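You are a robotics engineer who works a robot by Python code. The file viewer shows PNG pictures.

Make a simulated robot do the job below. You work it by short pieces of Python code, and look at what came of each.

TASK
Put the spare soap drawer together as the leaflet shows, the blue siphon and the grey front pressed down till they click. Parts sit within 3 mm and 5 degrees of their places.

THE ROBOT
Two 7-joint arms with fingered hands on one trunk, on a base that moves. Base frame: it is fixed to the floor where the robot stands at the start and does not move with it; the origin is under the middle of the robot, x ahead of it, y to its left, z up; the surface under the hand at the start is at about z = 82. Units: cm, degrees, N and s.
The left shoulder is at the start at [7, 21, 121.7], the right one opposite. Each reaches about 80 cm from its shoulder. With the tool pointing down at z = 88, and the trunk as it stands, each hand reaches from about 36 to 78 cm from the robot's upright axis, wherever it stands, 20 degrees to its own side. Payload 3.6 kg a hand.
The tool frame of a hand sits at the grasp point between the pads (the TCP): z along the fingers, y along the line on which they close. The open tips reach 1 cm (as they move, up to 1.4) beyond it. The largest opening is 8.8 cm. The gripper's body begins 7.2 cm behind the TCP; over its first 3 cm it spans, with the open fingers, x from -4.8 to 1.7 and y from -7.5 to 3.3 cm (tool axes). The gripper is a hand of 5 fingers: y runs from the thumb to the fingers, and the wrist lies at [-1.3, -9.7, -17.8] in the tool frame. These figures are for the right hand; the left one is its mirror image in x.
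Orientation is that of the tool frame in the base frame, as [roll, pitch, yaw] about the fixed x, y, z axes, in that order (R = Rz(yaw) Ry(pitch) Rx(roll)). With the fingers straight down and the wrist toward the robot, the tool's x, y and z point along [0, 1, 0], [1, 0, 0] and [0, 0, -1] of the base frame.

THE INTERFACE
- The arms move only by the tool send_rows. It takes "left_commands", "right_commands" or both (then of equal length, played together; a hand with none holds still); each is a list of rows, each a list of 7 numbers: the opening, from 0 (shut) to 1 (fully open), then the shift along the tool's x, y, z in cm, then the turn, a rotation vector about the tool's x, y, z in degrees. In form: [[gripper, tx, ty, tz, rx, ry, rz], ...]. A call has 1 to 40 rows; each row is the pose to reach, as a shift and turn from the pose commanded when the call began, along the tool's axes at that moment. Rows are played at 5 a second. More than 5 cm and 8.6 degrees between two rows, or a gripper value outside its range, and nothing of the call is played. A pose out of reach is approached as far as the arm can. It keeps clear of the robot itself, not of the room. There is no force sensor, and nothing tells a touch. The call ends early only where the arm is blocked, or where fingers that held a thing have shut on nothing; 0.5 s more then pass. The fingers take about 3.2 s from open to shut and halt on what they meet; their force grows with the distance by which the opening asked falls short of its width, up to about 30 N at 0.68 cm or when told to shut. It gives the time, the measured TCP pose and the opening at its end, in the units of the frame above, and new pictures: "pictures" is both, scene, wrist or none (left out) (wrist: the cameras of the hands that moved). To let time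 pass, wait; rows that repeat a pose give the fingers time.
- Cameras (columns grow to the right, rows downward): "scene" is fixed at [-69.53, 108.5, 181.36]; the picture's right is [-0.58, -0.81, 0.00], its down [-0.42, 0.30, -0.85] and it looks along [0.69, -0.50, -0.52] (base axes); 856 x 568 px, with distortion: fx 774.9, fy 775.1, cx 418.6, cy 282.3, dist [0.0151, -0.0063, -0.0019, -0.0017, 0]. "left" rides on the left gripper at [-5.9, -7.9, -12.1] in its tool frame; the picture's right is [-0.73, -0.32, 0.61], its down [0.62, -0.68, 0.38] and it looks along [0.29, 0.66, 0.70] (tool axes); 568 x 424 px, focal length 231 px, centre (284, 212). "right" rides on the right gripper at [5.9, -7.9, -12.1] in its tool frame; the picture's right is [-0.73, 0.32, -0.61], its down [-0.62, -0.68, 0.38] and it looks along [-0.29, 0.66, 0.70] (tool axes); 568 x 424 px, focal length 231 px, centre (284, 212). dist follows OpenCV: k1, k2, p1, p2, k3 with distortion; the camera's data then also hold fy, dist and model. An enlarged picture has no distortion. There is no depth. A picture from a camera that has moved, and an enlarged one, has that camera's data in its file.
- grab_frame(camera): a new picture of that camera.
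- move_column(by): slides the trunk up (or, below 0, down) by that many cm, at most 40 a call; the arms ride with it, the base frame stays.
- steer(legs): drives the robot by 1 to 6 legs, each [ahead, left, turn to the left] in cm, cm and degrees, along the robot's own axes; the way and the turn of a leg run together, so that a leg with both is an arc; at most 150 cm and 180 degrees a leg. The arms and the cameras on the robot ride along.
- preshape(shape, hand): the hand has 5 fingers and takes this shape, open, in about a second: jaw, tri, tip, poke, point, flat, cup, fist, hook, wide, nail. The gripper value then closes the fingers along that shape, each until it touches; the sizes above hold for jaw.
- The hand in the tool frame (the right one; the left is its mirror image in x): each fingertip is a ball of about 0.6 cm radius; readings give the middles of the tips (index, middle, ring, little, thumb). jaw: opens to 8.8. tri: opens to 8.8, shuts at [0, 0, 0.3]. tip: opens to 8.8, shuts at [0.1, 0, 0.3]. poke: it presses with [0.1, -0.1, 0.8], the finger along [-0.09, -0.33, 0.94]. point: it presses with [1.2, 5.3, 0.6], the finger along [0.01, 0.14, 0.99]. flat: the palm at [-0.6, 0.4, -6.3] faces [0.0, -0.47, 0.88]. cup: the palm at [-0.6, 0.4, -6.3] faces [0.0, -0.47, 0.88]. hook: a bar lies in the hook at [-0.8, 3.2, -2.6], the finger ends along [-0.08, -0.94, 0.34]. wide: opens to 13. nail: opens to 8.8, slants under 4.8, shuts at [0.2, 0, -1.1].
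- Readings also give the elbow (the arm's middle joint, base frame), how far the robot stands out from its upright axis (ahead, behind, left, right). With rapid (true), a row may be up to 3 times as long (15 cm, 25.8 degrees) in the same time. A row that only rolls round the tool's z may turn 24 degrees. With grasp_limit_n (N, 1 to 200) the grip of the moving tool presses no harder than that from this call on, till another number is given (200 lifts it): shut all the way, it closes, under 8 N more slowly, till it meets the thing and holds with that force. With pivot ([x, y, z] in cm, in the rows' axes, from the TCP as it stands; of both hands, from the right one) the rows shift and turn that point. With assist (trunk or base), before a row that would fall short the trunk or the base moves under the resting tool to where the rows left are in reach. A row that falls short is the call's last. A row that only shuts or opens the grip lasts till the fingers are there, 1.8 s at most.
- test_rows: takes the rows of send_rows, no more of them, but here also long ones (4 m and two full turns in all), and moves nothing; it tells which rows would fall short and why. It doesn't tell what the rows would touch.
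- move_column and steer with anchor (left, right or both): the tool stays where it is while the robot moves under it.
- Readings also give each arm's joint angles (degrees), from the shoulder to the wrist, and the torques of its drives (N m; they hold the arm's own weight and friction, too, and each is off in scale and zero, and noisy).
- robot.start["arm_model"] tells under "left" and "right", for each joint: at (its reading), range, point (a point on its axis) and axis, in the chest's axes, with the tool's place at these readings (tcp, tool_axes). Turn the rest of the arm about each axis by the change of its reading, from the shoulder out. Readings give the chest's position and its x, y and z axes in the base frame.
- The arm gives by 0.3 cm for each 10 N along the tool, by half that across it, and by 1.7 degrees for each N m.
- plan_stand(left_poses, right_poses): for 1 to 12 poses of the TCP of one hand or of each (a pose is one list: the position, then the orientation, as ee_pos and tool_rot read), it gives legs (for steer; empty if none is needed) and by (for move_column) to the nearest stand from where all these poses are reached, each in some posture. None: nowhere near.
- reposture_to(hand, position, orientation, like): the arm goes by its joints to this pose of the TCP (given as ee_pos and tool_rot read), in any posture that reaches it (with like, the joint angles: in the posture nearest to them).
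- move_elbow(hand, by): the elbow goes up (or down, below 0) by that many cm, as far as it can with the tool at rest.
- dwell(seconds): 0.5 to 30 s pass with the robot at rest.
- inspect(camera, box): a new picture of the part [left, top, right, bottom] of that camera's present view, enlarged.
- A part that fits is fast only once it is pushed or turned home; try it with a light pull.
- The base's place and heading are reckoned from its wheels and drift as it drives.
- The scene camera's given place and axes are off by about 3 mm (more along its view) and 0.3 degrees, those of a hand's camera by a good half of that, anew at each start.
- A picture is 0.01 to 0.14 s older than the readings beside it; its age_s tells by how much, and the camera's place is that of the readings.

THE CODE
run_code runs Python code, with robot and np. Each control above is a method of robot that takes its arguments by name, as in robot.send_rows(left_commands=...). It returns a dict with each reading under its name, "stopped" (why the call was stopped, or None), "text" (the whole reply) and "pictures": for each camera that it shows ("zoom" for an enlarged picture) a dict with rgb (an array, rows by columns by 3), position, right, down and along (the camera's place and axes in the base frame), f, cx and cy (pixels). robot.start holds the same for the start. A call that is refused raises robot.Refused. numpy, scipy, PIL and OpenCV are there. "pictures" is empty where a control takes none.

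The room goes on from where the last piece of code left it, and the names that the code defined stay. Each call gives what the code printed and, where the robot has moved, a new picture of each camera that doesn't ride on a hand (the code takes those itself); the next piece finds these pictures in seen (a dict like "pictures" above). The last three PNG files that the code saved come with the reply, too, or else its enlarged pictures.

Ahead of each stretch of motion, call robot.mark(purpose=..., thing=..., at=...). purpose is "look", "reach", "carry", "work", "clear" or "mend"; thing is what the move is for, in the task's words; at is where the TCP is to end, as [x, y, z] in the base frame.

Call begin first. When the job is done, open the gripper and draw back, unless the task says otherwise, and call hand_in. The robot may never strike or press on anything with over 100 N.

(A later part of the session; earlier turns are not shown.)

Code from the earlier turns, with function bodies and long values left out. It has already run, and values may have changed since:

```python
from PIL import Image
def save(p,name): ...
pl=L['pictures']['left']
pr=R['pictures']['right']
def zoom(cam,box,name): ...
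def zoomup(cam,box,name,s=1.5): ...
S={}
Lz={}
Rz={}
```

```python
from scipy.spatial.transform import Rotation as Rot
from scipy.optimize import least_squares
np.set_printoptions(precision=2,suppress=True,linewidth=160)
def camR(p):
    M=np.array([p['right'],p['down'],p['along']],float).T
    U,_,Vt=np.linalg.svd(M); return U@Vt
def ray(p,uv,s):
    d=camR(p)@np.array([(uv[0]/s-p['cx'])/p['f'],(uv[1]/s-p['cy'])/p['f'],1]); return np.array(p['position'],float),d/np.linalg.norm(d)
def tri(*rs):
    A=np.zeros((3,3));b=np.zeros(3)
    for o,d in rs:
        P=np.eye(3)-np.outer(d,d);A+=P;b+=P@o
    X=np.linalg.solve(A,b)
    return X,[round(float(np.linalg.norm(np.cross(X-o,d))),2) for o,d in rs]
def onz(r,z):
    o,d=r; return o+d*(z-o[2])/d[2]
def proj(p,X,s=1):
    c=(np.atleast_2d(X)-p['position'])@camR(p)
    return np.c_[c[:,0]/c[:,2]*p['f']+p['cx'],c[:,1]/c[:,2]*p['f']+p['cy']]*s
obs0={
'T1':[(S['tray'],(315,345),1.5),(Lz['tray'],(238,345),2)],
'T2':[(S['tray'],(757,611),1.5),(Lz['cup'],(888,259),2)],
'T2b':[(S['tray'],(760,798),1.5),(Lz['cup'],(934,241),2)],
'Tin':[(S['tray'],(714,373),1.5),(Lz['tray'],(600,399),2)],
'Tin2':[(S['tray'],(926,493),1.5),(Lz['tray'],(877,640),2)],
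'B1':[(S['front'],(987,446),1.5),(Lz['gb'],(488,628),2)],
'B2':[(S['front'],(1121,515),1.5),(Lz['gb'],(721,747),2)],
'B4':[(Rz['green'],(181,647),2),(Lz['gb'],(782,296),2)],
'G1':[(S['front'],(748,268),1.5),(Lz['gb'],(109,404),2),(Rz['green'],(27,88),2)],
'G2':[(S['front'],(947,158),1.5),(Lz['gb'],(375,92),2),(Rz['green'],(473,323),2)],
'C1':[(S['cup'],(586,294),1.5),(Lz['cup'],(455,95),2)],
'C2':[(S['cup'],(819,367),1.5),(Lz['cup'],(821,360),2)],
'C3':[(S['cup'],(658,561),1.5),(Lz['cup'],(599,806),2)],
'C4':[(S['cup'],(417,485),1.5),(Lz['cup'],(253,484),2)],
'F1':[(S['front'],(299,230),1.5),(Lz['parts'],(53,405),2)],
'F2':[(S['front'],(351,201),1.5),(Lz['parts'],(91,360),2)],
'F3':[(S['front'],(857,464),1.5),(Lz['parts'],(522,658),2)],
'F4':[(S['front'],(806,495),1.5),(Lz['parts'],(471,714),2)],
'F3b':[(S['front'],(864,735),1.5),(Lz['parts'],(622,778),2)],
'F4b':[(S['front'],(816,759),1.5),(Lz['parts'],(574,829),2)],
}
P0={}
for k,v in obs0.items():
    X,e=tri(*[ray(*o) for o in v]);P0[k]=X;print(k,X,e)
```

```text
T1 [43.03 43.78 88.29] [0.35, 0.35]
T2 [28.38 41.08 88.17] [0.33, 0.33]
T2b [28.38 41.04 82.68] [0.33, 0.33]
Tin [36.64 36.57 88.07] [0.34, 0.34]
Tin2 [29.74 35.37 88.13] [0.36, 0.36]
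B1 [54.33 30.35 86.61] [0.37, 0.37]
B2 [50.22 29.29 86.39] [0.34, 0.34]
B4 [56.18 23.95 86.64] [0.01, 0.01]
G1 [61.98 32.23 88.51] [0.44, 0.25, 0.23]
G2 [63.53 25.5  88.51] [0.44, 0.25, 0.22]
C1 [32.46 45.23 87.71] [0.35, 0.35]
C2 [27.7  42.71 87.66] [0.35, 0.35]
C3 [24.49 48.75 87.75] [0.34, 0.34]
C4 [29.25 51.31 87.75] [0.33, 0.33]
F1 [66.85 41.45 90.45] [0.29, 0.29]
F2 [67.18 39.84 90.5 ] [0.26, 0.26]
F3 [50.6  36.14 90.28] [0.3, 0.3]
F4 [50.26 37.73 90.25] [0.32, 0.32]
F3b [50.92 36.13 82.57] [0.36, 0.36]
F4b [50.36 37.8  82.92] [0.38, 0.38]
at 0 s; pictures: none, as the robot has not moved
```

```python
def Rz(a): return Rot.from_euler('z',a,degrees=True).as_matrix()
def Rv(v): return Rot.from_rotvec(np.array(v,float),degrees=True).as_matrix()
def corr(p,c):
    # camera-frame correction c=(dpos3,drot3)
    Rm=camR(p); q=dict(p); q['position']=np.array(p['position'])+Rm@np.array(c[:3]); R2=Rm@Rv(c[3:6])
    q['right'],q['down'],q['along']=R2.T; return q
for d,c in ((S,'s'),(Lz,'l'),(Rz_:=None,None)):
    if d:
        for k in d: d[k]['cam']=c; d[k]['grp']=c+'0'
RG=obs0['B4'][0][0]; RG['cam']='r'; RG['grp']='r0'
class BA:
    def __init__(s): s.v={}; s.prior={}; s.obs=[]; s.lines=[]
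    def add(s,k,val,sig=None):
        s.v[k]=np.atleast_1d(np.array(val,float))
        if sig is not None: s.prior[k]=(s.v[k].copy(),np.ones(len(s.v[k]))*sig)
    def cam(s,p,v=None):
        v=v or s.v
        c=v['cam_'+p['cam']].copy()
        if 'g_'+p['grp'] in v: c=c+v['g_'+p['grp']]
        return corr(p,c)
    def _g(s,p):
        if p['cam']!='s' and 'g_'+p['grp'] not in s.v: s.add('g_'+p['grp'],np.zeros(6),np.array([.03,.03,.03,.07,.07,.07]))
    def pt(s,name,fn,p,uv,sc,sig=2.0):
        s._g(p); s.obs.append((name,fn,p,np.array(uv,float),sc,sig))
    def res(s,v):
        r=[];cc={}
        for name,fn,p,uv,sc,sig in s.obs:
            if id(p) not in cc: cc[id(p)]=s.cam(p,v)
            r.append((proj(cc[id(p)],fn(v),sc)[0]-uv)/sig)
        for k,(m,sg) in s.prior.items(): r.append((v[k]-m)/sg)
        return np.concatenate(r)
    def solve(s,show=True,thr=3):
        ks=list(s.v); idx=np.cumsum([0]+[len(s.v[k]) for k in ks])
        un=lambda x:{k:x[idx[i]:idx[i+1]] for i,k in enumerate(ks)}
        o=least_squares(lambda x:s.res(un(x)),np.concatenate([s.v[k] for k in ks]),loss='soft_l1',f_scale=2)
        s.v=un(o.x); s.sd=un(np.sqrt(np.diag(np.linalg.pinv(o.jac.T@o.jac))))
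        r=s.res(s.v)
        for i,ob in enumerate(s.obs):
            e=r[2*i:2*i+2]*ob[5]
            if np.linalg.norm(e)>thr: print('  res',ob[0],ob[2]['grp'],e)
        print('rms',np.sqrt(np.mean(r[:2*len(s.obs)]**2)))
        if show:
            for k in ks:
                if show is True or k in show: print(k,s.v[k],'+-',s.sd[k])
ba=BA()
ba.add('cam_s',np.zeros(6),np.array([.3,.3,.5,.3,.3,.3])); ba.add('cam_l',np.zeros(6),.17); ba.add('cam_r',np.zeros(6),.17)
ba.add('z0',82.6,1)
def W(v,k,loc): return np.array([v[k][0],v[k][1],v['z0'][0]])+Rz(v[k][2])@np.array(loc,float)
ba.add('tray',[35.7,42.4,10.4]); ba.add('td',[14.9,25,5.5,6,0.3],np.array([2,3,1,1,.05])) # W L H Lc t
ba.add('green',[62.9,28.9,-77]); ba.add('gd',[6.9,5.8,0.3],np.array([1,1,.1]))
ba.add('blue',[53.2,26.6,-74]); ba.add('bd',[6.7,4.2,3.9],1)
ba.add('cup',[28.5,47,28]); ba.add('cd',[5.4,6.85,5.1],1)
ba.add('front',[58.7,38.8,12.6]); ba.add('fd',[17,1.65,7.7],1)
TP={'T1':lambda d:(d[0]/2,0,d[2]),'T2':lambda d:(-d[0]/2,0,d[2]),'T2b':lambda d:(-d[0]/2,0,0),'T1b':lambda d:(d[0]/2,0,0),
'T3':lambda d:(d[0]/2,-d[1],d[2]),'T4':lambda d:(-d[0]/2,-d[1],d[2]),'T4b':lambda d:(-d[0]/2,-d[1],0),'T3b':lambda d:(d[0]/2,-d[1],0),'Tin':lambda d:(-d[4]/2,-d[3],d[2]),'Tin2':lambda d:(-d[0]/2+d[4],-d[3],d[2])}
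GP={'G1':lambda d:(-d[0]/2,-d[2]/2,d[1]),'G2':lambda d:(d[0]/2,-d[2]/2,d[1]),'G1f':lambda d:(-d[0]/2,d[2]/2,d[1]),'G2f':lambda d:(d[0]/2,d[2]/2,d[1])}
BP={'B1':lambda d:(-d[0]/2,d[1]/2,d[2]),'B2':lambda d:(-d[0]/2,-d[1]/2,d[2]),'B3':lambda d:(d[0]/2,-d[1]/2,d[2]),'B4':lambda d:(d[0]/2,d[1]/2,d[2])}
CP={'C1':lambda d:(d[0]/2,-d[1]/2,d[2]),'C2':lambda d:(-d[0]/2,-d[1]/2,d[2]),'C3':lambda d:(-d[0]/2,d[1]/2,d[2]),'C4':lambda d:(d[0]/2,d[1]/2,d[2])}
FP={'F1':lambda d:(d[0]/2,d[1]/2,d[2]),'F2':lambda d:(d[0]/2,-d[1]/2,d[2]),'F3':lambda d:(-d[0]/2,-d[1]/2,d[2]),'F4':lambda d:(-d[0]/2,d[1]/2,d[2]),'F3b':lambda d:(-d[0]/2,-d[1]/2,0),'F4b':lambda d:(-d[0]/2,d[1]/2,0),'F1b':lambda d:(d[0]/2,d[1]/2,0)}
TAB={'T':(TP,'tray','td'),'G':(GP,'green','gd'),'B':(BP,'blue','bd'),'C':(CP,'cup','cd'),'F':(FP,'front','fd')}
def PF(n,key=None):
    tb,k,d=TAB[n[0]]; k=key or k
    return lambda v:W(v,k,tb[n](v[d]))
for k,os_ in obs0.items():
    for p,uv,sc in os_: ba.pt(k,PF(k),p,uv,sc,4 if k[0]=='F' else 2)
for k,p,uv,sc in [('T1b',S['tray'],(324,529),1.5),('T3',Lz['rear'],(466,47),2),('T2',Lz['tray'],(686,822),2),('B3',Lz['gb'],(1043,393),2),
  ('G1f',Lz['gb'],(99,399),2),('G2f',Lz['gb'],(363,88),2),('G1f',RG,(39,80),2),('G2f',RG,(482,314),2),('G1f',S['front'],(740,263),1.5),('G2f',S['front'],(939,154),1.5)]:
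    ba.pt(k,PF(k),p,uv,sc)
ba.solve()
```

```text
res F3 l0 [-3.15 -0.71]
  res F4 l0 [-3.17 -0.72]
  res F3b s0 [ 3.57 -4.65]
  res F4b l0 [ 3.84 -0.51]
rms 0.44395321177185887
cam_s [-0.2   0.08  0.08  0.1  -0.15  0.05] +- [0.27 0.26 0.47 0.09 0.1  0.16]
cam_l [ 0.02  0.   -0.07 -0.02 -0.03 -0.05] +- [0.14 0.14 0.14 0.12 0.13 0.12]
cam_r [ 0.01  0.01  0.03  0.03  0.   -0.04] +- [0.15 0.14 0.15 0.16 0.16 0.15]
z0 [82.83] +- [0.2]
tray [35.89 42.63 10.43] +- [0.15 0.15 0.18]
td [14.94 23.95  5.48  5.86  0.32] +- [0.07 0.1  0.06 0.04 0.03]
green [ 63.17  29.06 -77.01] +- [0.2  0.15 0.26]
gd [6.93 5.61 0.28] +- [0.04 0.1  0.03]
blue [ 53.28  26.74 -76.96] +- [0.17 0.15 0.26]
bd [6.78 4.42 3.77] +- [0.04 0.04 0.1 ]
cup [28.65 47.21 28.04] +- [0.14 0.16 0.19]
cd [5.4  6.85 5.  ] +- [0.03 0.04 0.06]
front [59.31 38.97 12.16] +- [0.2  0.16 0.28]
fd [17.33  1.65  7.33] +- [0.12 0.06 0.08]
g_l0 [ 0.    0.   -0.   -0.   -0.01 -0.01] +- [0.03 0.03 0.03 0.07 0.07 0.07]
g_r0 [ 0.    0.    0.    0.    0.   -0.01] +- [0.03 0.03 0.03 0.07 0.07 0.07]
at 0 s; pictures: none, as the robot has not moved
```

```python
def loc(k,X): return Rz(ba.v[k][2]).T@(X-W(ba.v,k,(0,0,0)))
def rr(p,uv,s): return ray(ba.cam(p),uv,s)
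def T(name,k,*os_):
    X,e=tri(*[rr(*o) for o in os_]); print(name,loc(k,X),e); return X
def Zp(name,k,o,h):
    X=onz(rr(*o),ba.v['z0'][0]+h); print(name,loc(k,X)); return X
T('g handle near-left top','green',(S['front'],(809,184),1.5),(Lz['gb'],(165,273),2),(RG,(134,105),2))
T('g handle near-right top','green',(S['front'],(899,138),1.5),(Lz['gb'],(281,130),2),(RG,(341,215),2))
T('g handle far-left top','green',(S['front'],(785,173),1.5),(Lz['gb'],(127,255),2))
T('g handle far-right top','green',(S['front'],(871,126),1.5),(Lz['gb'],(241,118),2),(RG,(374,188),2))
T('b handle near-left top','blue',(S['front'],(1126,380),1.5),(Lz['gb'],(688,532),2))
T('b handle far-left top','blue',(S['front'],(1096,366),1.5),(Lz['gb'],(633,508),2))
T('b handle far-right top','blue',(S['front'],(1177,321),1.5),(Lz['gb'],(762,365),2))
Zp('b handle near-right top','blue',(Lz['gb'],(818,385),2),5.6)
Zp('b tube bottom near (scene)','blue',(S['front'],(1154,574),1.5),0)
Zp('b tube bottom L (scene)','blue',(S['front'],(1114,553),1.5),0)
Zp('b tube bottom R (scene)','blue',(S['front'],(1195,550),1.5),0)
for uv in [(869,630),(850,665),(800,685)]: Zp('b tube bottom (left)','blue',(Lz['gb'],uv,2),0)
T('rib1 wall top front','tray',(S['tray'],(773,94),1.5),(Lz['parts'],(1017,620),2))
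T('rib1 bottom inner front','tray',(S['tray'],(786,265),1.5),(Lz['parts'],(1072,740),2))
for n,uv in [('r1 wall a',(167,357)),('r1 wall b',(173,352)),('r1 in a',(186,369)),('r1 in b',(191,361)),('r2 wall a',(196,329)),('r2 wall b',(201,324)),('r2 in a',(216,340)),('r2 in b',(222,334)),
  ('c1 in a',(478,534)),('c1 in b',(486,527)),('c1 wall a',(505,549)),('c1 wall b',(514,541)),('c2 in a',(513,502)),('c2 in b',(521,495)),('c2 wall a',(540,517)),('c2 wall b',(548,510))]:
    Zp(n,'tray',(Lz['rear'],uv,2),5.3)
Zp('post base ring centre','tray',(Lz['rear'],(830,655),2),0.9)
for h in (3,3.5,4,4.5): Zp('post top','tray',(Lz['rear'],(854,595),2),h)
T('tongue top wash end','tray',(S['tray'],(349,401),1.5),(Lz['tray'],(270,400),2))
T('tongue top soft end','tray',(S['tray'],(686,605),1.5),(Lz['cup'],(750,163),2))
T('tongue shoulder soft end','tray',(S['tray'],(689,638),1.5),(Lz['cup'],(766,187),2))
T('neck soft end','tray',(S['tray'],(662,579),1.5),(Lz['cup'],(704,68),2))
T('neck wash end','tray',(S['tray'],(397,414),1.5),(Lz['tray'],(311,425),2))
Zp('tongue bottom','tray',(S['tray'],(342,552),1.5),0)
T('cup handle a','cup',(S['cup'],(722,410),1.5),(Lz['cup'],(665,625),2))
T('cup handle b','cup',(S['cup'],(744,385),1.5),(Lz['cup'],(698,563),2))
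T('cup handle c','cup',(S['cup'],(494,338),1.5),(Lz['cup'],(312,325),2))
T('cup handle d','cup',(S['cup'],(517,315),1.5),(Lz['cup'],(342,268),2))
for h in (4,5,6):
    for uv in [(184,404),(506,623),(496,637)]: Zp('front back thing','front',(Lz['parts'],uv,2),h)
Zp('front back bottom','front',(Lz['parts'],(580,714),2),0)
```

```text
g handle near-left top [-1.52 -0.44  7.17] [0.06, 0.07, 0.0]
g handle near-right top [ 1.53 -0.43  7.17] [0.01, 0.0, 0.01]
g handle far-left top [-1.51  0.45  7.16] [0.01, 0.01]
g handle far-right top [1.49 0.49 7.15] [0.01, 0.01, 0.01]
b handle near-left top [-1.39 -0.53  5.8 ] [0.01, 0.01]
b handle far-left top [-1.4   0.44  5.79] [0.01, 0.01]
b handle far-right top [1.38 0.42 5.76] [0.02, 0.02]
b handle near-right top [ 1.47 -0.41  5.6 ]
b tube bottom near (scene) [-0.68 -0.64  0.  ]
b tube bottom L (scene) [-0.65  0.7   0.  ]
b tube bottom R (scene) [ 0.73 -0.68  0.  ]
b tube bottom (left) [ 0.53 -0.81  0.  ]
b tube bottom (left) [-0.12 -0.97  0.  ]
b tube bottom (left) [-0.76 -0.56  0.  ]
rib1 wall top front [  7.31 -15.52   5.36] [0.0, 0.0]
rib1 bottom inner front [  6.7  -15.31   0.45] [0.0, 0.0]
r1 wall a [  7.31 -15.53   5.3 ]
r1 wall b [  7.3  -15.69   5.3 ]
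r1 in a [  6.83 -15.51   5.3 ]
r1 in b [  6.88 -15.71   5.3 ]
r2 wall a [  7.3  -16.35   5.3 ]
r2 wall b [  7.3  -16.49   5.3 ]
r2 in a [  6.83 -16.34   5.3 ]
r2 in b [  6.83 -16.51   5.3 ]
c1 in a [  0.73 -15.52   5.3 ]
c1 in b [  0.72 -15.71   5.3 ]
c1 wall a [  0.24 -15.53   5.3 ]
c1 wall b [  0.24 -15.73   5.3 ]
c2 in a [  0.72 -16.35   5.3 ]
c2 in b [  0.72 -16.53   5.3 ]
c2 wall a [  0.24 -16.34   5.3 ]
c2 wall b [  0.24 -16.53   5.3 ]
post base ring centre [ -3.6  -18.04   0.9 ]
post top [ -3.43 -18.48   3.  ]
post top [ -3.5  -18.31   3.5 ]
post top [ -3.57 -18.14   4.  ]
post top [ -3.63 -17.96   4.5 ]
tongue top wash end [5.81 0.5  4.94] [0.04, 0.04]
tongue top soft end [-5.71  0.57  5.05] [0.01, 0.01]
tongue shoulder soft end [-5.97  0.74  4.34] [0.0, 0.0]
neck soft end [-4.49  0.13  4.9 ] [0.0, 0.0]
neck wash end [4.47 0.12 5.01] [0.01, 0.01]
tongue bottom [6.44 0.38 0.  ]
cup handle a [-2.59  0.45  6.63] [0.01, 0.01]
cup handle b [-2.6  -0.47  6.6 ] [0.01, 0.01]
cup handle c [2.61 0.45 6.62] [0.02, 0.02]
cup handle d [ 2.62 -0.5   6.53] [0.02, 0.02]
front back thing [ 7.89 -1.79  4.  ]
front back thing [-5.64 -1.78  4.  ]
front back thing [-5.7  -1.37  4.  ]
front back thing [ 6.88 -1.64  5.  ]
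front back thing [-6.3  -1.63  5.  ]
front back thing [-6.35 -1.23  5.  ]
front back thing [ 5.88 -1.49  6.  ]
front back thing [-6.95 -1.48  6.  ]
front back thing [-7.   -1.09  6.  ]
front back bottom [-6.53 -1.53  0.  ]
at 0 s; pictures: none, as the robot has not moved
```

```python
st=dict(robot.start)
AM=robot.start['arm_model']
def fk(hand,q,chest=None,axes=None):
    m=AM[hand]; Rm=np.eye(3); t=np.zeros(3); pts=[]
    for i in range(7):
        p=np.array(m['point'][i]); a=np.array(m['axis'][i]); a=a/np.linalg.norm(a)
        pts.append(Rm@p+t)
        Ri=Rv(a*(q[i]-m['at'][i])); t=Rm@(p-Ri@p)+t; Rm=Rm@Ri
    C=np.array(st['chest axes'] if axes is None else axes).T; c=np.array(st['chest position'] if chest is None else chest)
    return C@(Rm@np.array(m['tcp'])+t)+c, C@Rm@np.array(m['tool_axes']).T, np.array(pts)@C.T+c
def Re(rpy): return Rot.from_euler('xyz',rpy,degrees=True).as_matrix()
def Dn(yaw): return Re([180,0,yaw])
def ik(hand,p,Rm,q0,chest=None,w=0.002):
    lo,hi=np.array(AM[hand]['range']).T
    def f(q):
        a,B,_=fk(hand,q,chest); m=np.minimum(q-lo,hi-q)
        return np.r_[a-p,Rot.from_matrix(B@Rm.T).as_rotvec(degrees=True),w*np.maximum(0,25-m)]
    o=least_squares(f,np.clip(q0,lo+.1,hi-.1),bounds=(lo,hi)); return o.x,np.linalg.norm(o.fun[:6]),np.minimum(o.x-lo,hi-o.x).min()
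v=ba.v
poses={'gpick':(W(v,'green',(0,0,6.6)),103),'gplace':(W(v,'tray',(3.66,-16,6.9)),10.4),
'bpick':(W(v,'blue',(0,0,5.1)),103),'bplace':(W(v,'tray',(-3.66,-18,6.4)),10.4),
'cpick':(W(v,'cup',(0,0,6.1)),28),'cplace':(W(v,'tray',(-3.66,-3.1,6.4)),100.4),
'fpick':(W(v,'front',(0,0,6.6)),12.2),'fplace':(W(v,'tray',(0,1.65,6.6)),10.4)}
for dz in (0,8):
  print('trunk',dz)
  for k,(p,y) in poses.items():
    for up in (0,8):
        q,e,m=ik('left',p+[0,0,up],Dn(y),np.array(st['left_joint angles']),np.array(st['chest position'])+[0,0,dz])
        print(k,p+[0,0,up],y,q.round(0),round(e,2),round(m,1),fk('left',q,np.array(st['chest position'])+[0,0,dz])[2][3].round(0))
print(robot.plan_stand(left_poses=[list(map(float,p))+[180,0,y] for p,y in poses.values()])['text'])
```

```text
trunk 0
gpick [63.17 29.06 89.43] 103 [-66. 147.  23.  89.  58. -26.  97.] 3.03 0.0 [ 32.  37. 130.]
gpick [63.17 29.06 97.43] 103 [-64. 142.  35.  87.  72. -36.  76.] 0.0 1.9 [ 31.  38. 131.]
gplace [42.39 27.56 89.73] 10.4 [-62. 119.  25. 105. 148. -32. -88.] 0.0 3.8 [ 22.  47. 127.]
gplace [42.39 27.56 97.73] 10.4 [-45. 115.  22. 110. 141. -42. -75.] 0.0 21.1 [ 19.  48. 130.]
bpick [53.28 26.74 87.93] 103 [-66. 145.  21. 107.  34. -38. 123.] 0.0 0.0 [ 32.  38. 130.]
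bpick [53.28 26.74 95.93] 103 [-57. 135.  30. 113.  50. -45. 100.] 0.0 9.4 [ 27.  42. 132.]
bplace [35.55 24.27 89.23] 10.4 [-53. 118.  11. 122. 141. -19. -81.] 0.0 13.3 [ 21.  48. 129.]
bplace [35.55 24.27 97.23] 10.4 [-36. 103.  16. 128. 118. -41. -55.] 0.0 16.4 [ 14.  51. 126.]
cpick [28.65 47.21 88.93] 28 [-53.  60.  44. 101. 107. -73. -81.] 0.0 8.3 [ -3.  49. 112.]
cpick [28.65 47.21 96.93] 28 [-59.  61.  61. 107. 111. -81. -73.] 0.0 0.0 [ -3.  49. 114.]
cplace [32.85 38.92 89.23] 100.4 [-46.  47.  31. 136.  36. -62.  31.] 0.0 8.1 [ -6.  44. 106.]
cplace [32.85 38.92 97.23] 100.4 [-51.  54.  48. 143.  49. -71.  34.] 0.0 1.2 [ -4.  47. 110.]
fpick [59.31 38.97 89.43] 12.2 [ -66.  127.   28.   72.  164.  -54. -101.] 9.02 0.0 [ 26.  44. 127.]
fpick [59.31 38.97 97.43] 12.2 [-66. 130.  33.  62. 164. -64. -98.] 4.84 0.0 [ 27.  43. 128.]
fplace [35.59 44.25 89.43] 10.4 [-42.  87.  18.  92. 127. -64. -96.] 0.0 16.8 [  8.  52. 119.]
fplace [35.59 44.25 97.43] 10.4 [-47.  80.  42.  97. 119. -80. -84.] 0.0 1.2 [  6.  52. 118.]
trunk 8
gpick [63.17 29.06 89.43] 103 [-66. 147.  17.  94.  40. -24. 116.] 9.04 0.0 [ 32.  37. 138.]
gpick [63.17 29.06 97.43] 103 [-66. 147.  23.  89.  58. -26.  97.] 3.03 0.0 [ 32.  37. 138.]
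gplace [42.39 27.56 89.73] 10.4 [ -66.  123.   18.  104.  164.  -24. -106.] 4.07 0.0 [ 24.  46. 134.]
gplace [42.39 27.56 97.73] 10.4 [-62. 119.  25. 105. 148. -32. -88.] 0.0 3.8 [ 22.  47. 135.]
bpick [53.28 26.74 87.93] 103 [-66. 147.  13. 109.  22. -35. 137.] 6.53 0.0 [ 32.  37. 138.]
bpick [53.28 26.74 95.93] 103 [-66. 145.  21. 107.  34. -38. 123.] 0.0 0.0 [ 32.  38. 138.]
bplace [35.55 24.27 89.23] 10.4 [ -66.  122.   13.  116.  164.  -12. -108.] 2.65 0.0 [ 24.  47. 134.]
bplace [35.55 24.27 97.23] 10.4 [-53. 118.  11. 122. 141. -19. -81.] 0.0 13.3 [ 21.  48. 137.]
cpick [28.65 47.21 88.93] 28 [-46.  64.  25.  91. 111. -61. -91.] 0.0 19.6 [ -0.  49. 119.]
cpick [28.65 47.21 96.93] 28 [-53.  60.  44. 101. 107. -73. -81.] 0.0 8.3 [ -3.  49. 120.]
cplace [32.85 38.92 89.23] 100.4 [-38.  34.  20. 125.  28. -56.  19.] 0.0 19.0 [ -6.  39. 109.]
cplace [32.85 38.92 97.23] 100.4 [-46.  47.  31. 136.  36. -62.  31.] 0.0 8.1 [ -6.  44. 114.]
fpick [59.31 38.97 89.43] 12.2 [  65.   32.  -75.   11.  121.  -79. -110.] 2.44 2.3 [ 32.  35. 119.]
fpick [59.31 38.97 97.43] 12.2 [ -66.  127.   28.   72.  164.  -54. -101.] 9.02 0.0 [ 26.  44. 135.]
fplace [35.59 44.25 89.43] 10.4 [ -66.  107.   11.   85.  164.  -46. -126.] 0.91 0.0 [ 17.  50. 131.]
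fplace [35.59 44.25 97.43] 10.4 [-42.  87.  18.  92. 127. -64. -96.] 0.0 16.8 [  8.  52. 127.]
legs: [[0.0, 0.0, -30.0]]
by: -10.0
at 0 s; pictures: scene
```

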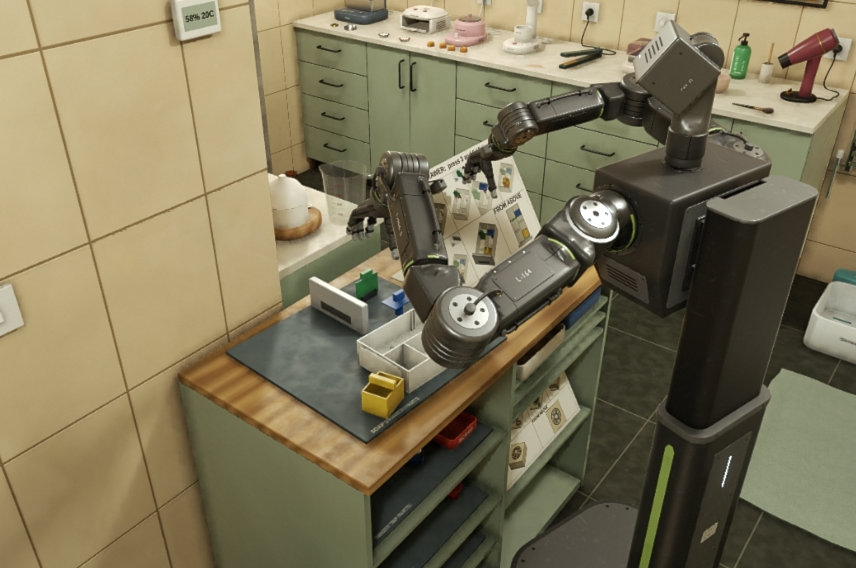

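```python
import time
def rod(a,deg):
    t=np.radians(deg);K=np.array([[0,-a[2],a[1]],[a[2],0,-a[0]],[-a[1],a[0],0]]);return np.eye(3)+np.sin(t)*K+(1-np.cos(t))*K@K
_A={h:(np.array(AM[h]['point']),np.array(AM[h]['axis'])/np.linalg.norm(AM[h]['axis'],axis=1)[:,None],np.array(AM[h]['at'])) for h in AM if h in('left','right')}
def fk(hand,q,chest=None,axes=None):
    m=AM[hand];P,A,at=_A[hand]; Rm=np.eye(3); t=np.zeros(3); pts=[]
    for i in range(7):
        pts.append(Rm@P[i]+t); Ri=rod(A[i],q[i]-at[i]); t=Rm@(P[i]-Ri@P[i])+t; Rm=Rm@Ri
    C=np.array(st['chest axes'] if axes is None else axes).T; c=np.array(st['chest position'] if chest is None else chest)
    return C@(Rm@np.array(m['tcp'])+t)+c, C@Rm@np.array(m['tool_axes']).T, np.array(pts)@C.T+c
t0=time.time()
for dz in (-6,0,5):
  print('trunk',dz)
  ch=np.array(st['chest position'])+[0,0,dz]
  for k,(p,y) in poses.items():
    for up in (0,7):
        q,e,m=ik('left',p+[0,0,up],Dn(y),np.array([90,50,-90,80,90,-60,-40.]),ch)
        print(k,up,q.round(0),round(e,2),round(m,1),fk('left',q,ch)[2][3].round(0))
print(time.time()-t0)
print(tri(ray(pl,(1003,266),2),ray(pr,(155,577),2)))
print(onz(ray(pr,(657,679),2),82.5))
```

```text
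trunk -6
gpick 0 [  87.   50. -101.   86.   55.  -56.   64.] 0.0 25.4 [ 29.  43. 114.]
gpick 7 [ 104.   49. -114.   88.   67.  -56.   62.] 0.0 25.0 [ 29.  42. 120.]
gplace 0 [ 78.  77. -91. 109. 115. -56. -60.] 0.0 25.0 [ 16.  50. 114.]
gplace 7 [ 117.   77. -123.  111.  124.  -59.  -58.] 0.0 22.1 [ 16.  50. 118.]
bpick 0 [ 101.   57. -123.  112.   45.  -57.   87.] 0.0 23.6 [ 26.  46. 118.]
bpick 7 [ 113.   59. -124.  115.   57.  -61.   81.] 0.0 19.9 [ 24.  46. 121.]
bplace 0 [ 25.  82. -39. 127. 103. -56. -48.] 0.0 17.4 [ 12.  51. 111.]
bplace 7 [ 118.   86. -122.  129.  114.  -57.  -46.] 0.0 14.9 [ 12.  51. 116.]
cpick 0 [ 62. 111. -89. 106. 136. -56. -91.] 0.0 25.0 [ -0.  51. 120.]
cpick 7 [ 50. 117. -71. 108. 142. -61. -88.] 0.0 19.6 [ -1.  49. 124.]
cplace 0 [ 51. 111. -81. 141.  35. -41.  71.] 0.0 2.5 [  1.  51. 121.]
cplace 7 [ 34. 124. -56. 144.  54. -35.  68.] 0.26 0.0 [ -0.  48. 129.]
fpick 0 [  86.   43. -107.   32.  143.  -80.  -98.] 0.0 1.2 [ 31.  40. 113.]
fpick 7 [ 100.   44. -126.   37.  155.  -81.  -96.] 0.0 0.0 [ 31.  40. 118.]
fplace 0 [   4.  102.  -32.   96.  142.  -62. -100.] 0.0 19.3 [  9.  51. 120.]
fplace 7 [ 13. 108. -33.  99. 145. -68. -96.] 0.0 13.0 [  8.  51. 124.]
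trunk 0
gpick 0 [  82.   47. -105.   81.   51.  -49.   68.] 0.0 32.1 [ 30.  41. 118.]
gpick 7 [  89.   50. -102.   86.   57.  -56.   63.] 0.0 25.0 [ 29.  43. 121.]
gplace 0 [ 64.  74. -85. 105. 112. -51. -64.] 0.0 30.3 [ 17.  50. 117.]
gplace 7 [ 85.  78. -97. 110. 117. -56. -60.] 0.0 25.0 [ 16.  50. 120.]
bpick 0 [  85.   57. -114.  107.   36.  -56.   89.] 0.0 25.0 [ 26.  45. 119.]
bpick 7 [ 103.   58. -123.  113.   47.  -58.   86.] 0.0 23.0 [ 25.  46. 124.]
bplace 0 [ 26.  79. -50. 122.  98. -49. -52.] 0.0 22.3 [ 12.  51. 115.]
bplace 7 [ 29.  83. -42. 127. 104. -56. -47.] 0.0 16.9 [ 12.  51. 118.]
cpick 0 [ 61. 105. -97. 101. 139. -49. -98.] 0.0 25.0 [  2.  51. 124.]
cpick 7 [ 57. 112. -84. 106. 138. -56. -91.] 0.0 25.0 [ -0.  50. 127.]
cplace 0 [ 30. 104. -75. 136.  14. -39.  90.] 0.0 8.1 [  5.  51. 126.]
cplace 7 [ 51. 113. -79. 142.  38. -42.  69.] 0.0 1.8 [  0.  50. 128.]
fpick 0 [  79.   33. -124.   15.  164.  -81. -109.] 0.2 0.0 [ 33.  36. 115.]
fpick 7 [  87.   44. -108.   33.  143.  -80.  -97.] 0.0 1.0 [ 31.  40. 120.]
fplace 0 [ -21.   96.  -12.   92.  140.  -57. -104.] 0.0 23.6 [ 11.  52. 123.]
fplace 7 [  6. 102. -33.  97. 142. -62. -99.] 0.0 18.5 [  9.  51. 127.]
trunk 5
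gpick 0 [  79.   43. -109.   75.   48.  -42.   73.] 0.0 37.7 [ 31.  40. 121.]
gpick 7 [  83.   48. -103.   83.   52.  -51.   66.] 0.0 29.6 [ 29.  42. 123.]
gplace 0 [ 60.  71. -88. 100. 113. -45. -70.] 0.0 35.5 [ 18.  49. 120.]
gplace 7 [ 66.  75. -84. 107. 112. -53. -63.] 0.0 28.0 [ 17.  50. 123.]
bpick 0 [  76.   54. -111.  101.   30.  -53.   91.] 0.0 28.2 [ 26.  44. 121.]
bpick 7 [  92.   57. -119.  109.   39.  -56.   89.] 0.0 25.0 [ 26.  45. 126.]
bplace 0 [ 58.  77. -93. 116. 101. -36. -58.] 0.0 28.0 [ 15.  50. 121.]
bplace 7 [ 24.  80. -45. 124.  99. -52. -50.] 0.0 20.4 [ 12.  51. 121.]
cpick 0 [  78.  101. -120.   96.  139.  -45. -103.] 0.0 25.0 [  4.  52. 126.]
cpick 7 [ 62. 108. -95. 103. 137. -51. -95.] 0.0 26.8 [  1.  51. 130.]
cplace 0 [ 17.  97. -70. 129.   2. -39.  99.] 0.0 14.5 [  8.  52. 128.]
cplace 7 [ 46. 106. -85. 138.  22. -40.  81.] 0.0 6.0 [  3.  51. 131.]
fpick 0 [  70.   32. -101.   11.  145.  -79. -110.] 1.48 1.6 [ 33.  35. 117.]
fpick 7 [  79.   38. -102.   22.  142.  -81. -103.] 0.0 0.1 [ 32.  38. 121.]
fplace 0 [  68.   86. -104.   87.  136.  -56. -106.] 0.0 25.0 [ 11.  51. 124.]
fplace 7 [  -8.   98.  -23.   94.  140.  -59. -102.] 0.0 22.3 [ 10.  52. 129.]
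9.192839622497559
(array([50.31, 13.36, 82.45]), [0.05, 0.05])
[ 62.47 -27.08  82.5 ]
at 0 s; pictures: none, as the robot has not moved
```

```python
from scipy.spatial.transform import Slerp
from scipy.ndimage import gaussian_filter1d
def pose(h='left'): return np.array(st[h+'_ee_pos'],float),Re(st[h+'_tool_rot'])
cmd={h:pose(h) for h in('left','right')}; grip={'left':1.0,'right':1.0}
def upd(r,h='left',pr=True):
    for k in r:
        if k!='pictures': st[k]=r[k]
    if pr: print('t',r['t'],'stop',r['stopped'],'| pos',r[h+'_ee_pos'],'rot',r[h+'_tool_rot'],'w',r[h+'_gripper_width'],'\n q',r[h+'_joint angles'],'tq',r[h+'_joint torques'],'chest',r['chest position'],'\n tips',r[h+'_fingertips'])
    return r
def torows(base,seq):
    p0,R0=base
    return [[float(g)]+list(map(float,R0.T@(p-p0)))+list(map(float,Rot.from_matrix(R0.T@Rm).as_rotvec(degrees=True))) for p,Rm,g in seq]
def path(start,g0,wps,v=3.0,w=7.0,smooth=1.0):
    # wps: (p,R,g[,v]) ; v cm per row, w deg per row
    P=[start[0]];Rs=[start[1]];G=[g0];Tt=[0]
    for wp in wps:
        vv=wp[3] if len(wp)>3 else v
        d=max(np.linalg.norm(wp[0]-P[-1])/vv,np.degrees(Rot.from_matrix(Rs[-1].T@wp[1]).magnitude())/w,abs(wp[2]-G[-1])*16,0.3)
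        P.append(np.array(wp[0],float));Rs.append(wp[1]);G.append(wp[2]);Tt.append(Tt[-1]+d)
    pad=1.5*smooth; n=int(np.ceil(Tt[-1]+2*pad)); K=10
    ts=np.clip(np.linspace(-pad,Tt[-1]+pad,n*K+1),0,Tt[-1])
    rv=(Rot.from_matrix(Rs[0]).inv()*Slerp(Tt,Rot.from_matrix(np.array(Rs)))(ts)).as_rotvec()
    X=np.c_[np.array([np.interp(ts,Tt,np.array(P)[:,i]) for i in range(3)]).T,rv,np.interp(ts,Tt,G)]
    Y=gaussian_filter1d(X,smooth*K*0.7,axis=0,mode='nearest') if smooth else X
    Y[-1]=X[-1]
    return [(y[:3],Rs[0]@Rot.from_rotvec(y[3:6]).as_matrix(),float(np.clip(y[6],0,1))) for y in Y[K::K]]
def go(wps,h='left',v=3.0,w=7.0,smooth=1.0,test=False,pr=True,**kw):
    seq=path(cmd[h],grip[h],wps,v,w,smooth)
    if test:
        k=int(np.ceil(len(seq)/40)); s2=seq[::-1][::k][::-1]
        print(len(seq),robot.test_rows(**{h+'_commands':torows(cmd[h],s2)})['text']); return
    for i in range(0,len(seq),40):
        s=seq[i:i+40]
        r=upd(robot.send_rows(**{h+'_commands':torows(cmd[h],s)},**kw),h,pr)
        grip[h]=s[-1][2]
        if r['stopped']: print(r['text']); cmd[h]=pose(h); return r
        cmd[h]=(s[-1][0],s[-1][1])
    return r
gp=W(ba.v,'green',(0,0,6.8))
go([(gp+[0,0,7],Dn(103),0.5),(gp,Dn(103),0.5)],test=True)
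q0=np.array(st['left_joint angles']); q1,_,_=ik('left',gp+[0,0,7],Dn(103),np.array([89,50,-102,86,57,-56,63.]))
for s in np.linspace(0,1,11):
    a,B,pts=fk('left',q0+(q1-q0)*s); print(round(s,1),a,Rot.from_matrix(B).as_euler('xyz',degrees=True),pts[3])
sc=robot.start['pictures']['scene']
# wall edge
o1,d1=ray(sc,(270,170),1); o2,d2=ray(pl,(430,228),2)
tt=np.linalg.solve(np.c_[d1[:2],-d2[:2]],(o2-o1)[:2]); print('wall edge',o1+tt[0]*d1)
```

```text
17 left hand would fall short: row 15, 16, 17 (row 15: joint 1, 2 at its end (1 is at the shoulder); short by 2.1 cm and 0.0 degrees; another posture of the arm reaches the last pose; with assist the robot looks for a place from which the rows are in reach)
left fingertips at the last pose, as now bent (base frame): [[67.9, 29.7, 89.5], [67.7, 31.0, 89.4], [67.4, 32.4, 89.7], [66.9, 33.6, 91.3], [58.2, 27.9, 89.6]]
0.0 [ 35.85  41.97 113.37] [179.94  -0.01  89.92] [  1.08  51.   118.18]
0.1 [ 37.79  42.49 110.15] [-179.51    8.92   95.93] [  1.91  50.65 115.17]
0.2 [ 40.31  41.65 106.68] [-177.51   16.96  100.48] [  3.68  50.13 112.3 ]
0.3 [ 43.33  39.39 103.34] [-174.53   23.37  103.66] [  6.34  49.42 109.89]
0.4 [ 46.59  35.93 100.47] [-171.28   27.58  105.45] [  9.74  48.56 108.25]
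0.5 [49.76 31.81 98.21] [-168.61   29.2   105.79] [ 13.63  47.56 107.61]
0.6 [52.63 27.77 96.52] [-167.27   28.08  104.81] [ 17.68  46.49 108.12]
0.7 [55.18 24.72 95.29] [-167.67   24.25  103.07] [ 21.55  45.4  109.81]
0.8 [57.63 23.52 94.59] [-169.89   17.92  101.5 ] [ 24.9   44.35 112.61]
0.9 [60.29 24.85 94.8 ] [-173.94    9.59  101.13] [ 27.43  43.41 116.38]
1.0 [63.17 29.06 96.63] [180.   0. 103.] [ 28.89  42.63 120.88]
wall edge [ 70.64  46.18 116.71]
at 0 s; pictures: scene
```

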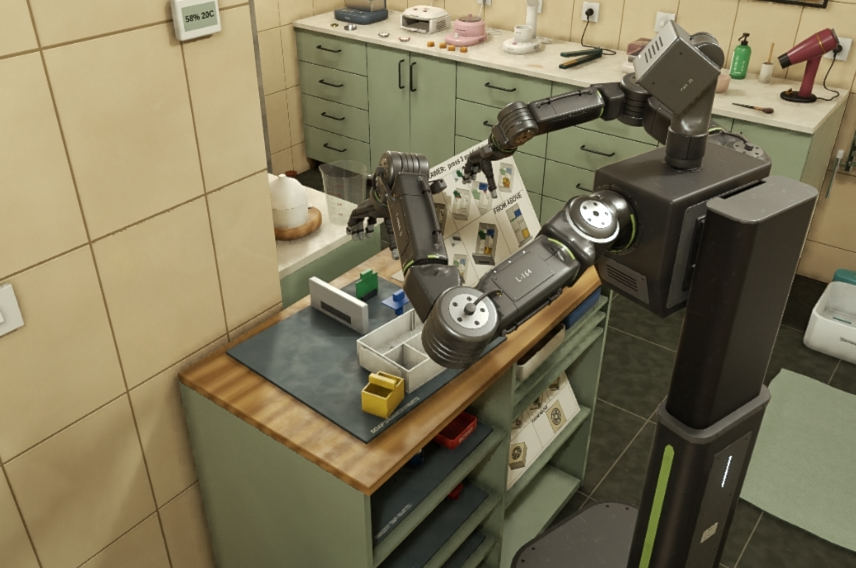

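```python
LB=np.array([50.31,13.36,82.45])
o,d1=ray(pl,(1003,266),2);_,d2=ray(pl,(778,0),2); n=np.cross(d1,d2)
o2,d=ray(pr,(382,62),2); LT=o2+d*((o-o2)@n)/(d@n); print('leaflet top-left',LT)
LR=np.array([62.47,-27.08,82.5])
leaf=np.array([LB+a*(LT-LB)+b*(LR-LB) for a in np.linspace(0,1,40) for b in np.linspace(0,1,60)])
handpts=np.array([[-5.9,-7.9,-12.1],[-.5,5,.2],[3.6,4.8,-1.6],[0,-5,0],[-1,3,-7],[-1,5,-4],[1.3,-9.7,-17.8]])
def clear(p,Rm):
    X=p+handpts@Rm.T; return np.linalg.norm(X[:,None]-leaf[None],axis=2).min(1)
for tgt in (gp+[0,0,7],gp+[-2,2,9]):
    q1,_,_=ik('left',tgt,Dn(103),np.array([89,50,-102,86,57,-56,63.])); print(q1)
    for s in np.linspace(.5,1,11):
        a,B,pts=fk('left',q0+(q1-q0)*s); print(round(s,2),a,clear(a,B))
print(clear(gp,Dn(103)))
```

```text
leaflet top-left [ 64.71  17.69 108.45]
[  89.62   50.   -102.59   86.51   57.06  -56.     63.35]
0.5 [49.76 31.81 98.21] [24.87 16.75 21.22 20.22 20.16 18.29 33.15]
0.55 [51.24 29.73 97.3 ] [22.18 14.39 18.86 17.6  17.51 15.81 30.36]
0.6 [52.63 27.77 96.52] [19.61 12.31 16.76 15.15 15.02 13.52 27.64]
0.65 [53.93 26.07 95.85] [17.23 10.67 15.03 12.96 12.77 11.59 25.09]
0.7 [55.18 24.72 95.29] [15.12  9.62 13.78 11.08 10.91 10.15 22.78]
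0.75 [56.4  23.84 94.86] [13.3   9.25 13.12  9.59  9.54  9.31 20.77]
0.8 [57.63 23.52 94.59] [11.76  9.55 13.06  8.6   8.78  9.15 19.11]
0.85 [58.92 23.84 94.54] [10.46 10.43 13.59  8.27  8.68  9.6  17.81]
0.9 [60.29 24.85 94.8 ] [ 9.38 11.81 14.68  8.72  9.24 10.6  16.92]
0.95 [61.71 26.59 95.46] [ 8.59 13.63 16.27 10.01 10.38 12.07 16.45]
1.0 [63.17 29.06 96.63] [ 8.27 15.85 18.3  12.08 12.04 13.96 16.5 ]
[  95.47   55.18 -107.11   92.17   59.36  -56.     63.  ]
0.5 [ 49.49  30.82 100.22] [25.38 15.62 20.05 20.29 19.24 17.14 33.17]
0.55 [50.84 28.98 99.46] [23.03 13.41 17.86 17.96 16.81 14.81 30.68]
0.6 [52.09 27.32 98.8 ] [20.83 11.48 15.96 15.83 14.54 12.71 28.3 ]
0.65 [53.26 25.93 98.21] [18.82  9.96 14.43 13.96 12.55 10.94 26.12]
0.7 [54.39 24.93 97.7 ] [17.05  8.99 13.37 12.39 10.92  9.63 24.18]
0.75 [55.48 24.41 97.3 ] [15.51  8.67 12.88 11.18  9.77  8.9  22.54]
0.8 [56.59 24.43 97.02] [14.19  9.03 12.99 10.42  9.18  8.82 21.22]
0.85 [57.72 25.08 96.94] [13.07 10.02 13.71 10.24  9.24  9.4  20.25]
0.9 [58.88 26.38 97.13] [12.18 11.57 15.03 10.77  9.97 10.59 19.66]
0.95 [60.04 28.38 97.66] [11.62 13.65 16.88 12.09 11.36 12.34 19.51]
1.0 [61.17 31.06 98.63] [11.57 16.22 19.26 14.18 13.35 14.61 19.88]
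[ 6.36 18.62 20.6  13.42 14.24 16.59 14.65]
at 0 s; pictures: none, as the robot has not moved
```

```python
robot.mark(purpose='reach',thing='green divider',at=list(map(float,gp)))
upd(robot.preshape(shape='tri',hand='left'))
tgt=gp+[0,0,8]
r=upd(robot.reposture_to(hand='left',position=list(map(float,tgt)),orientation=[180,0,103],like=[90,50,-103,87,58,-56,63]))
cmd['left']=(tgt,Dn(103))
print(r['text'])
def full(cam='left',name='l.png'):
    p=robot.grab_frame(camera=cam)['pictures'][cam]; Image.fromarray(p['rgb']).resize((1136,848),Image.LANCZOS).save(name); return p
pl1=full()
```

```text
t 0.9 stop None | pos [36.11, 42.11, 113.25] rot [-180.0, 0.1, 89.9] w 8.63 
 q [-60.5, 71.7, 87.5, 129.5, 85.7, -81.0, 21.4] tq [2.77, 5.67, 5.22, -0.56, -0.2, 0.38, 0.06] chest [0.25, 0.13, 121.66] 
 tips [[-0.65, 4.86, 0.18], [0.65, 5.08, 0.35], [2.06, -0.53, -4.2], [3.11, -0.77, -4.72], [0.04, -5.02, 0.14]]
t 5.9 stop None | pos [63.04, 29.14, 97.7] rot [-179.9, 0.0, 103.0] w 8.63 
 q [88.5, 51.1, -98.6, 88.4, 56.5, -59.1, 62.3] tq [14.15, 0.62, 6.26, 0.06, -0.39, 0.11, 0.06] chest [0.42, 0.19, 121.58] 
 tips [[-0.65, 4.86, 0.18], [0.65, 5.08, 0.35], [2.16, -0.59, -4.6], [3.12, -0.76, -5.17], [0.04, -5.02, 0.14]]
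t: 5.9
left_ee_pos: [63.04, 29.14, 97.7]
left_tool_rot: [-179.9, 0.0, 103.0]
left_gripper_width: 8.63
left_shape: tri
left_fingertips: [[-0.65, 4.86, 0.18], [0.65, 5.08, 0.35], [2.16, -0.59, -4.6], [3.12, -0.76, -5.17], [0.04, -5.02, 0.14]]
left_joint angles: [88.5, 51.1, -98.6, 88.4, 56.5, -59.1, 62.3]
left_joint torques: [14.15, 0.62, 6.26, 0.06, -0.39, 0.11, 0.06]
left_elbow: [28.55, 43.26, 120.48]
right_ee_pos: [54.37, 3.31, 107.54]
right_tool_rot: [-179.9, 0.1, 90.0]
right_gripper_width: 8.77
right_shape: jaw
right_fingertips: [[0.54, 4.91, 0.24], [-0.89, 4.97, 0.32], [-2.32, 5.02, 0.04], [-3.56, 4.73, -1.61], [0.04, -4.99, 0.09]]
right_joint angles: [100.9, 15.3, -95.8, 96.9, 63.1, -81.2, 85.1]
right_joint torques: [14.35, -0.12, 6.64, -1.47, -0.54, -0.02, 0.03]
right_elbow: [36.71, -26.16, 126.9]
trunk travel left (down, up): [-75.3, 18.7]
robot x, y, heading: [0.14, 0.05, -0.1]
stands out: [69.3, 26.7, 50.1, 31.9]
chest position: [0.42, 0.19, 121.58]
chest axes: [[1.0, 0.0, -0.0033], [0.0, 1.0, -0.0011], [0.0033, 0.0011, 1.0]]
at 6 s; pictures: scene, l.png
```

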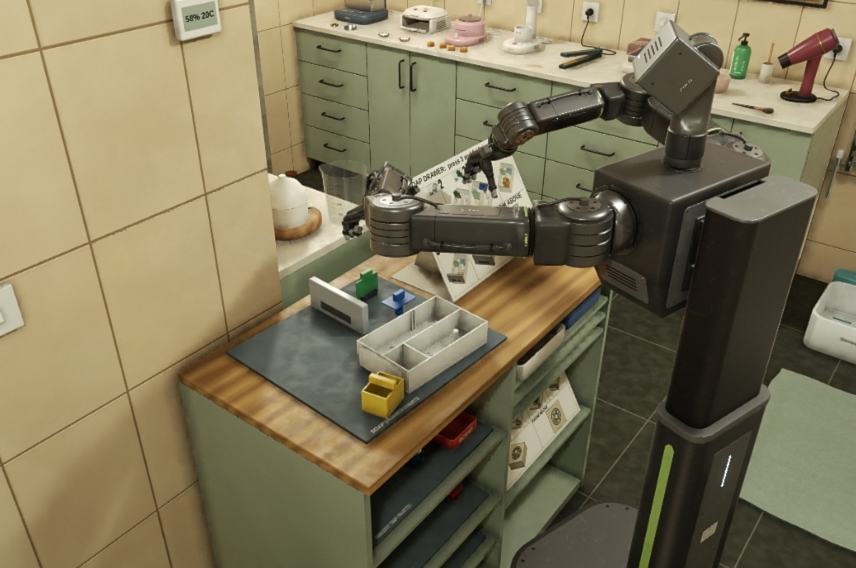

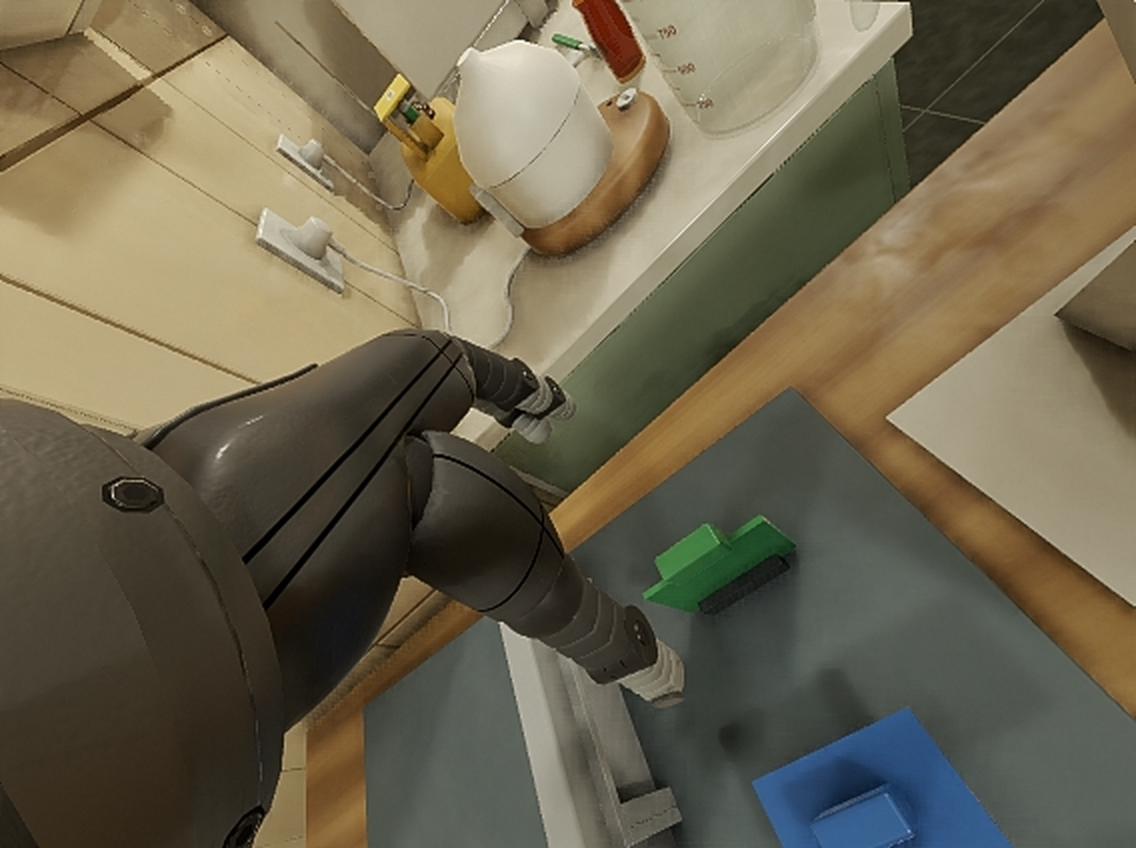

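```python
def Z(cam,box,name,grp,s=None):
    s=s or (1.5 if cam=='scene' else 2)
    z=zoomup(cam,box,name,s); z['cam']=cam[0]; z['grp']=grp; z['tool']=pose('left'); return z
A1=Z('left',[310,240,410,320],'a.png','l1')
A2=Z('left',[240,300,400,424],'b.png','l1')
S['rear']=Z('scene',[395,288,495,368],'c.png','s0')
```

```text
at 6 s; pictures: a.png, b.png, c.png
```

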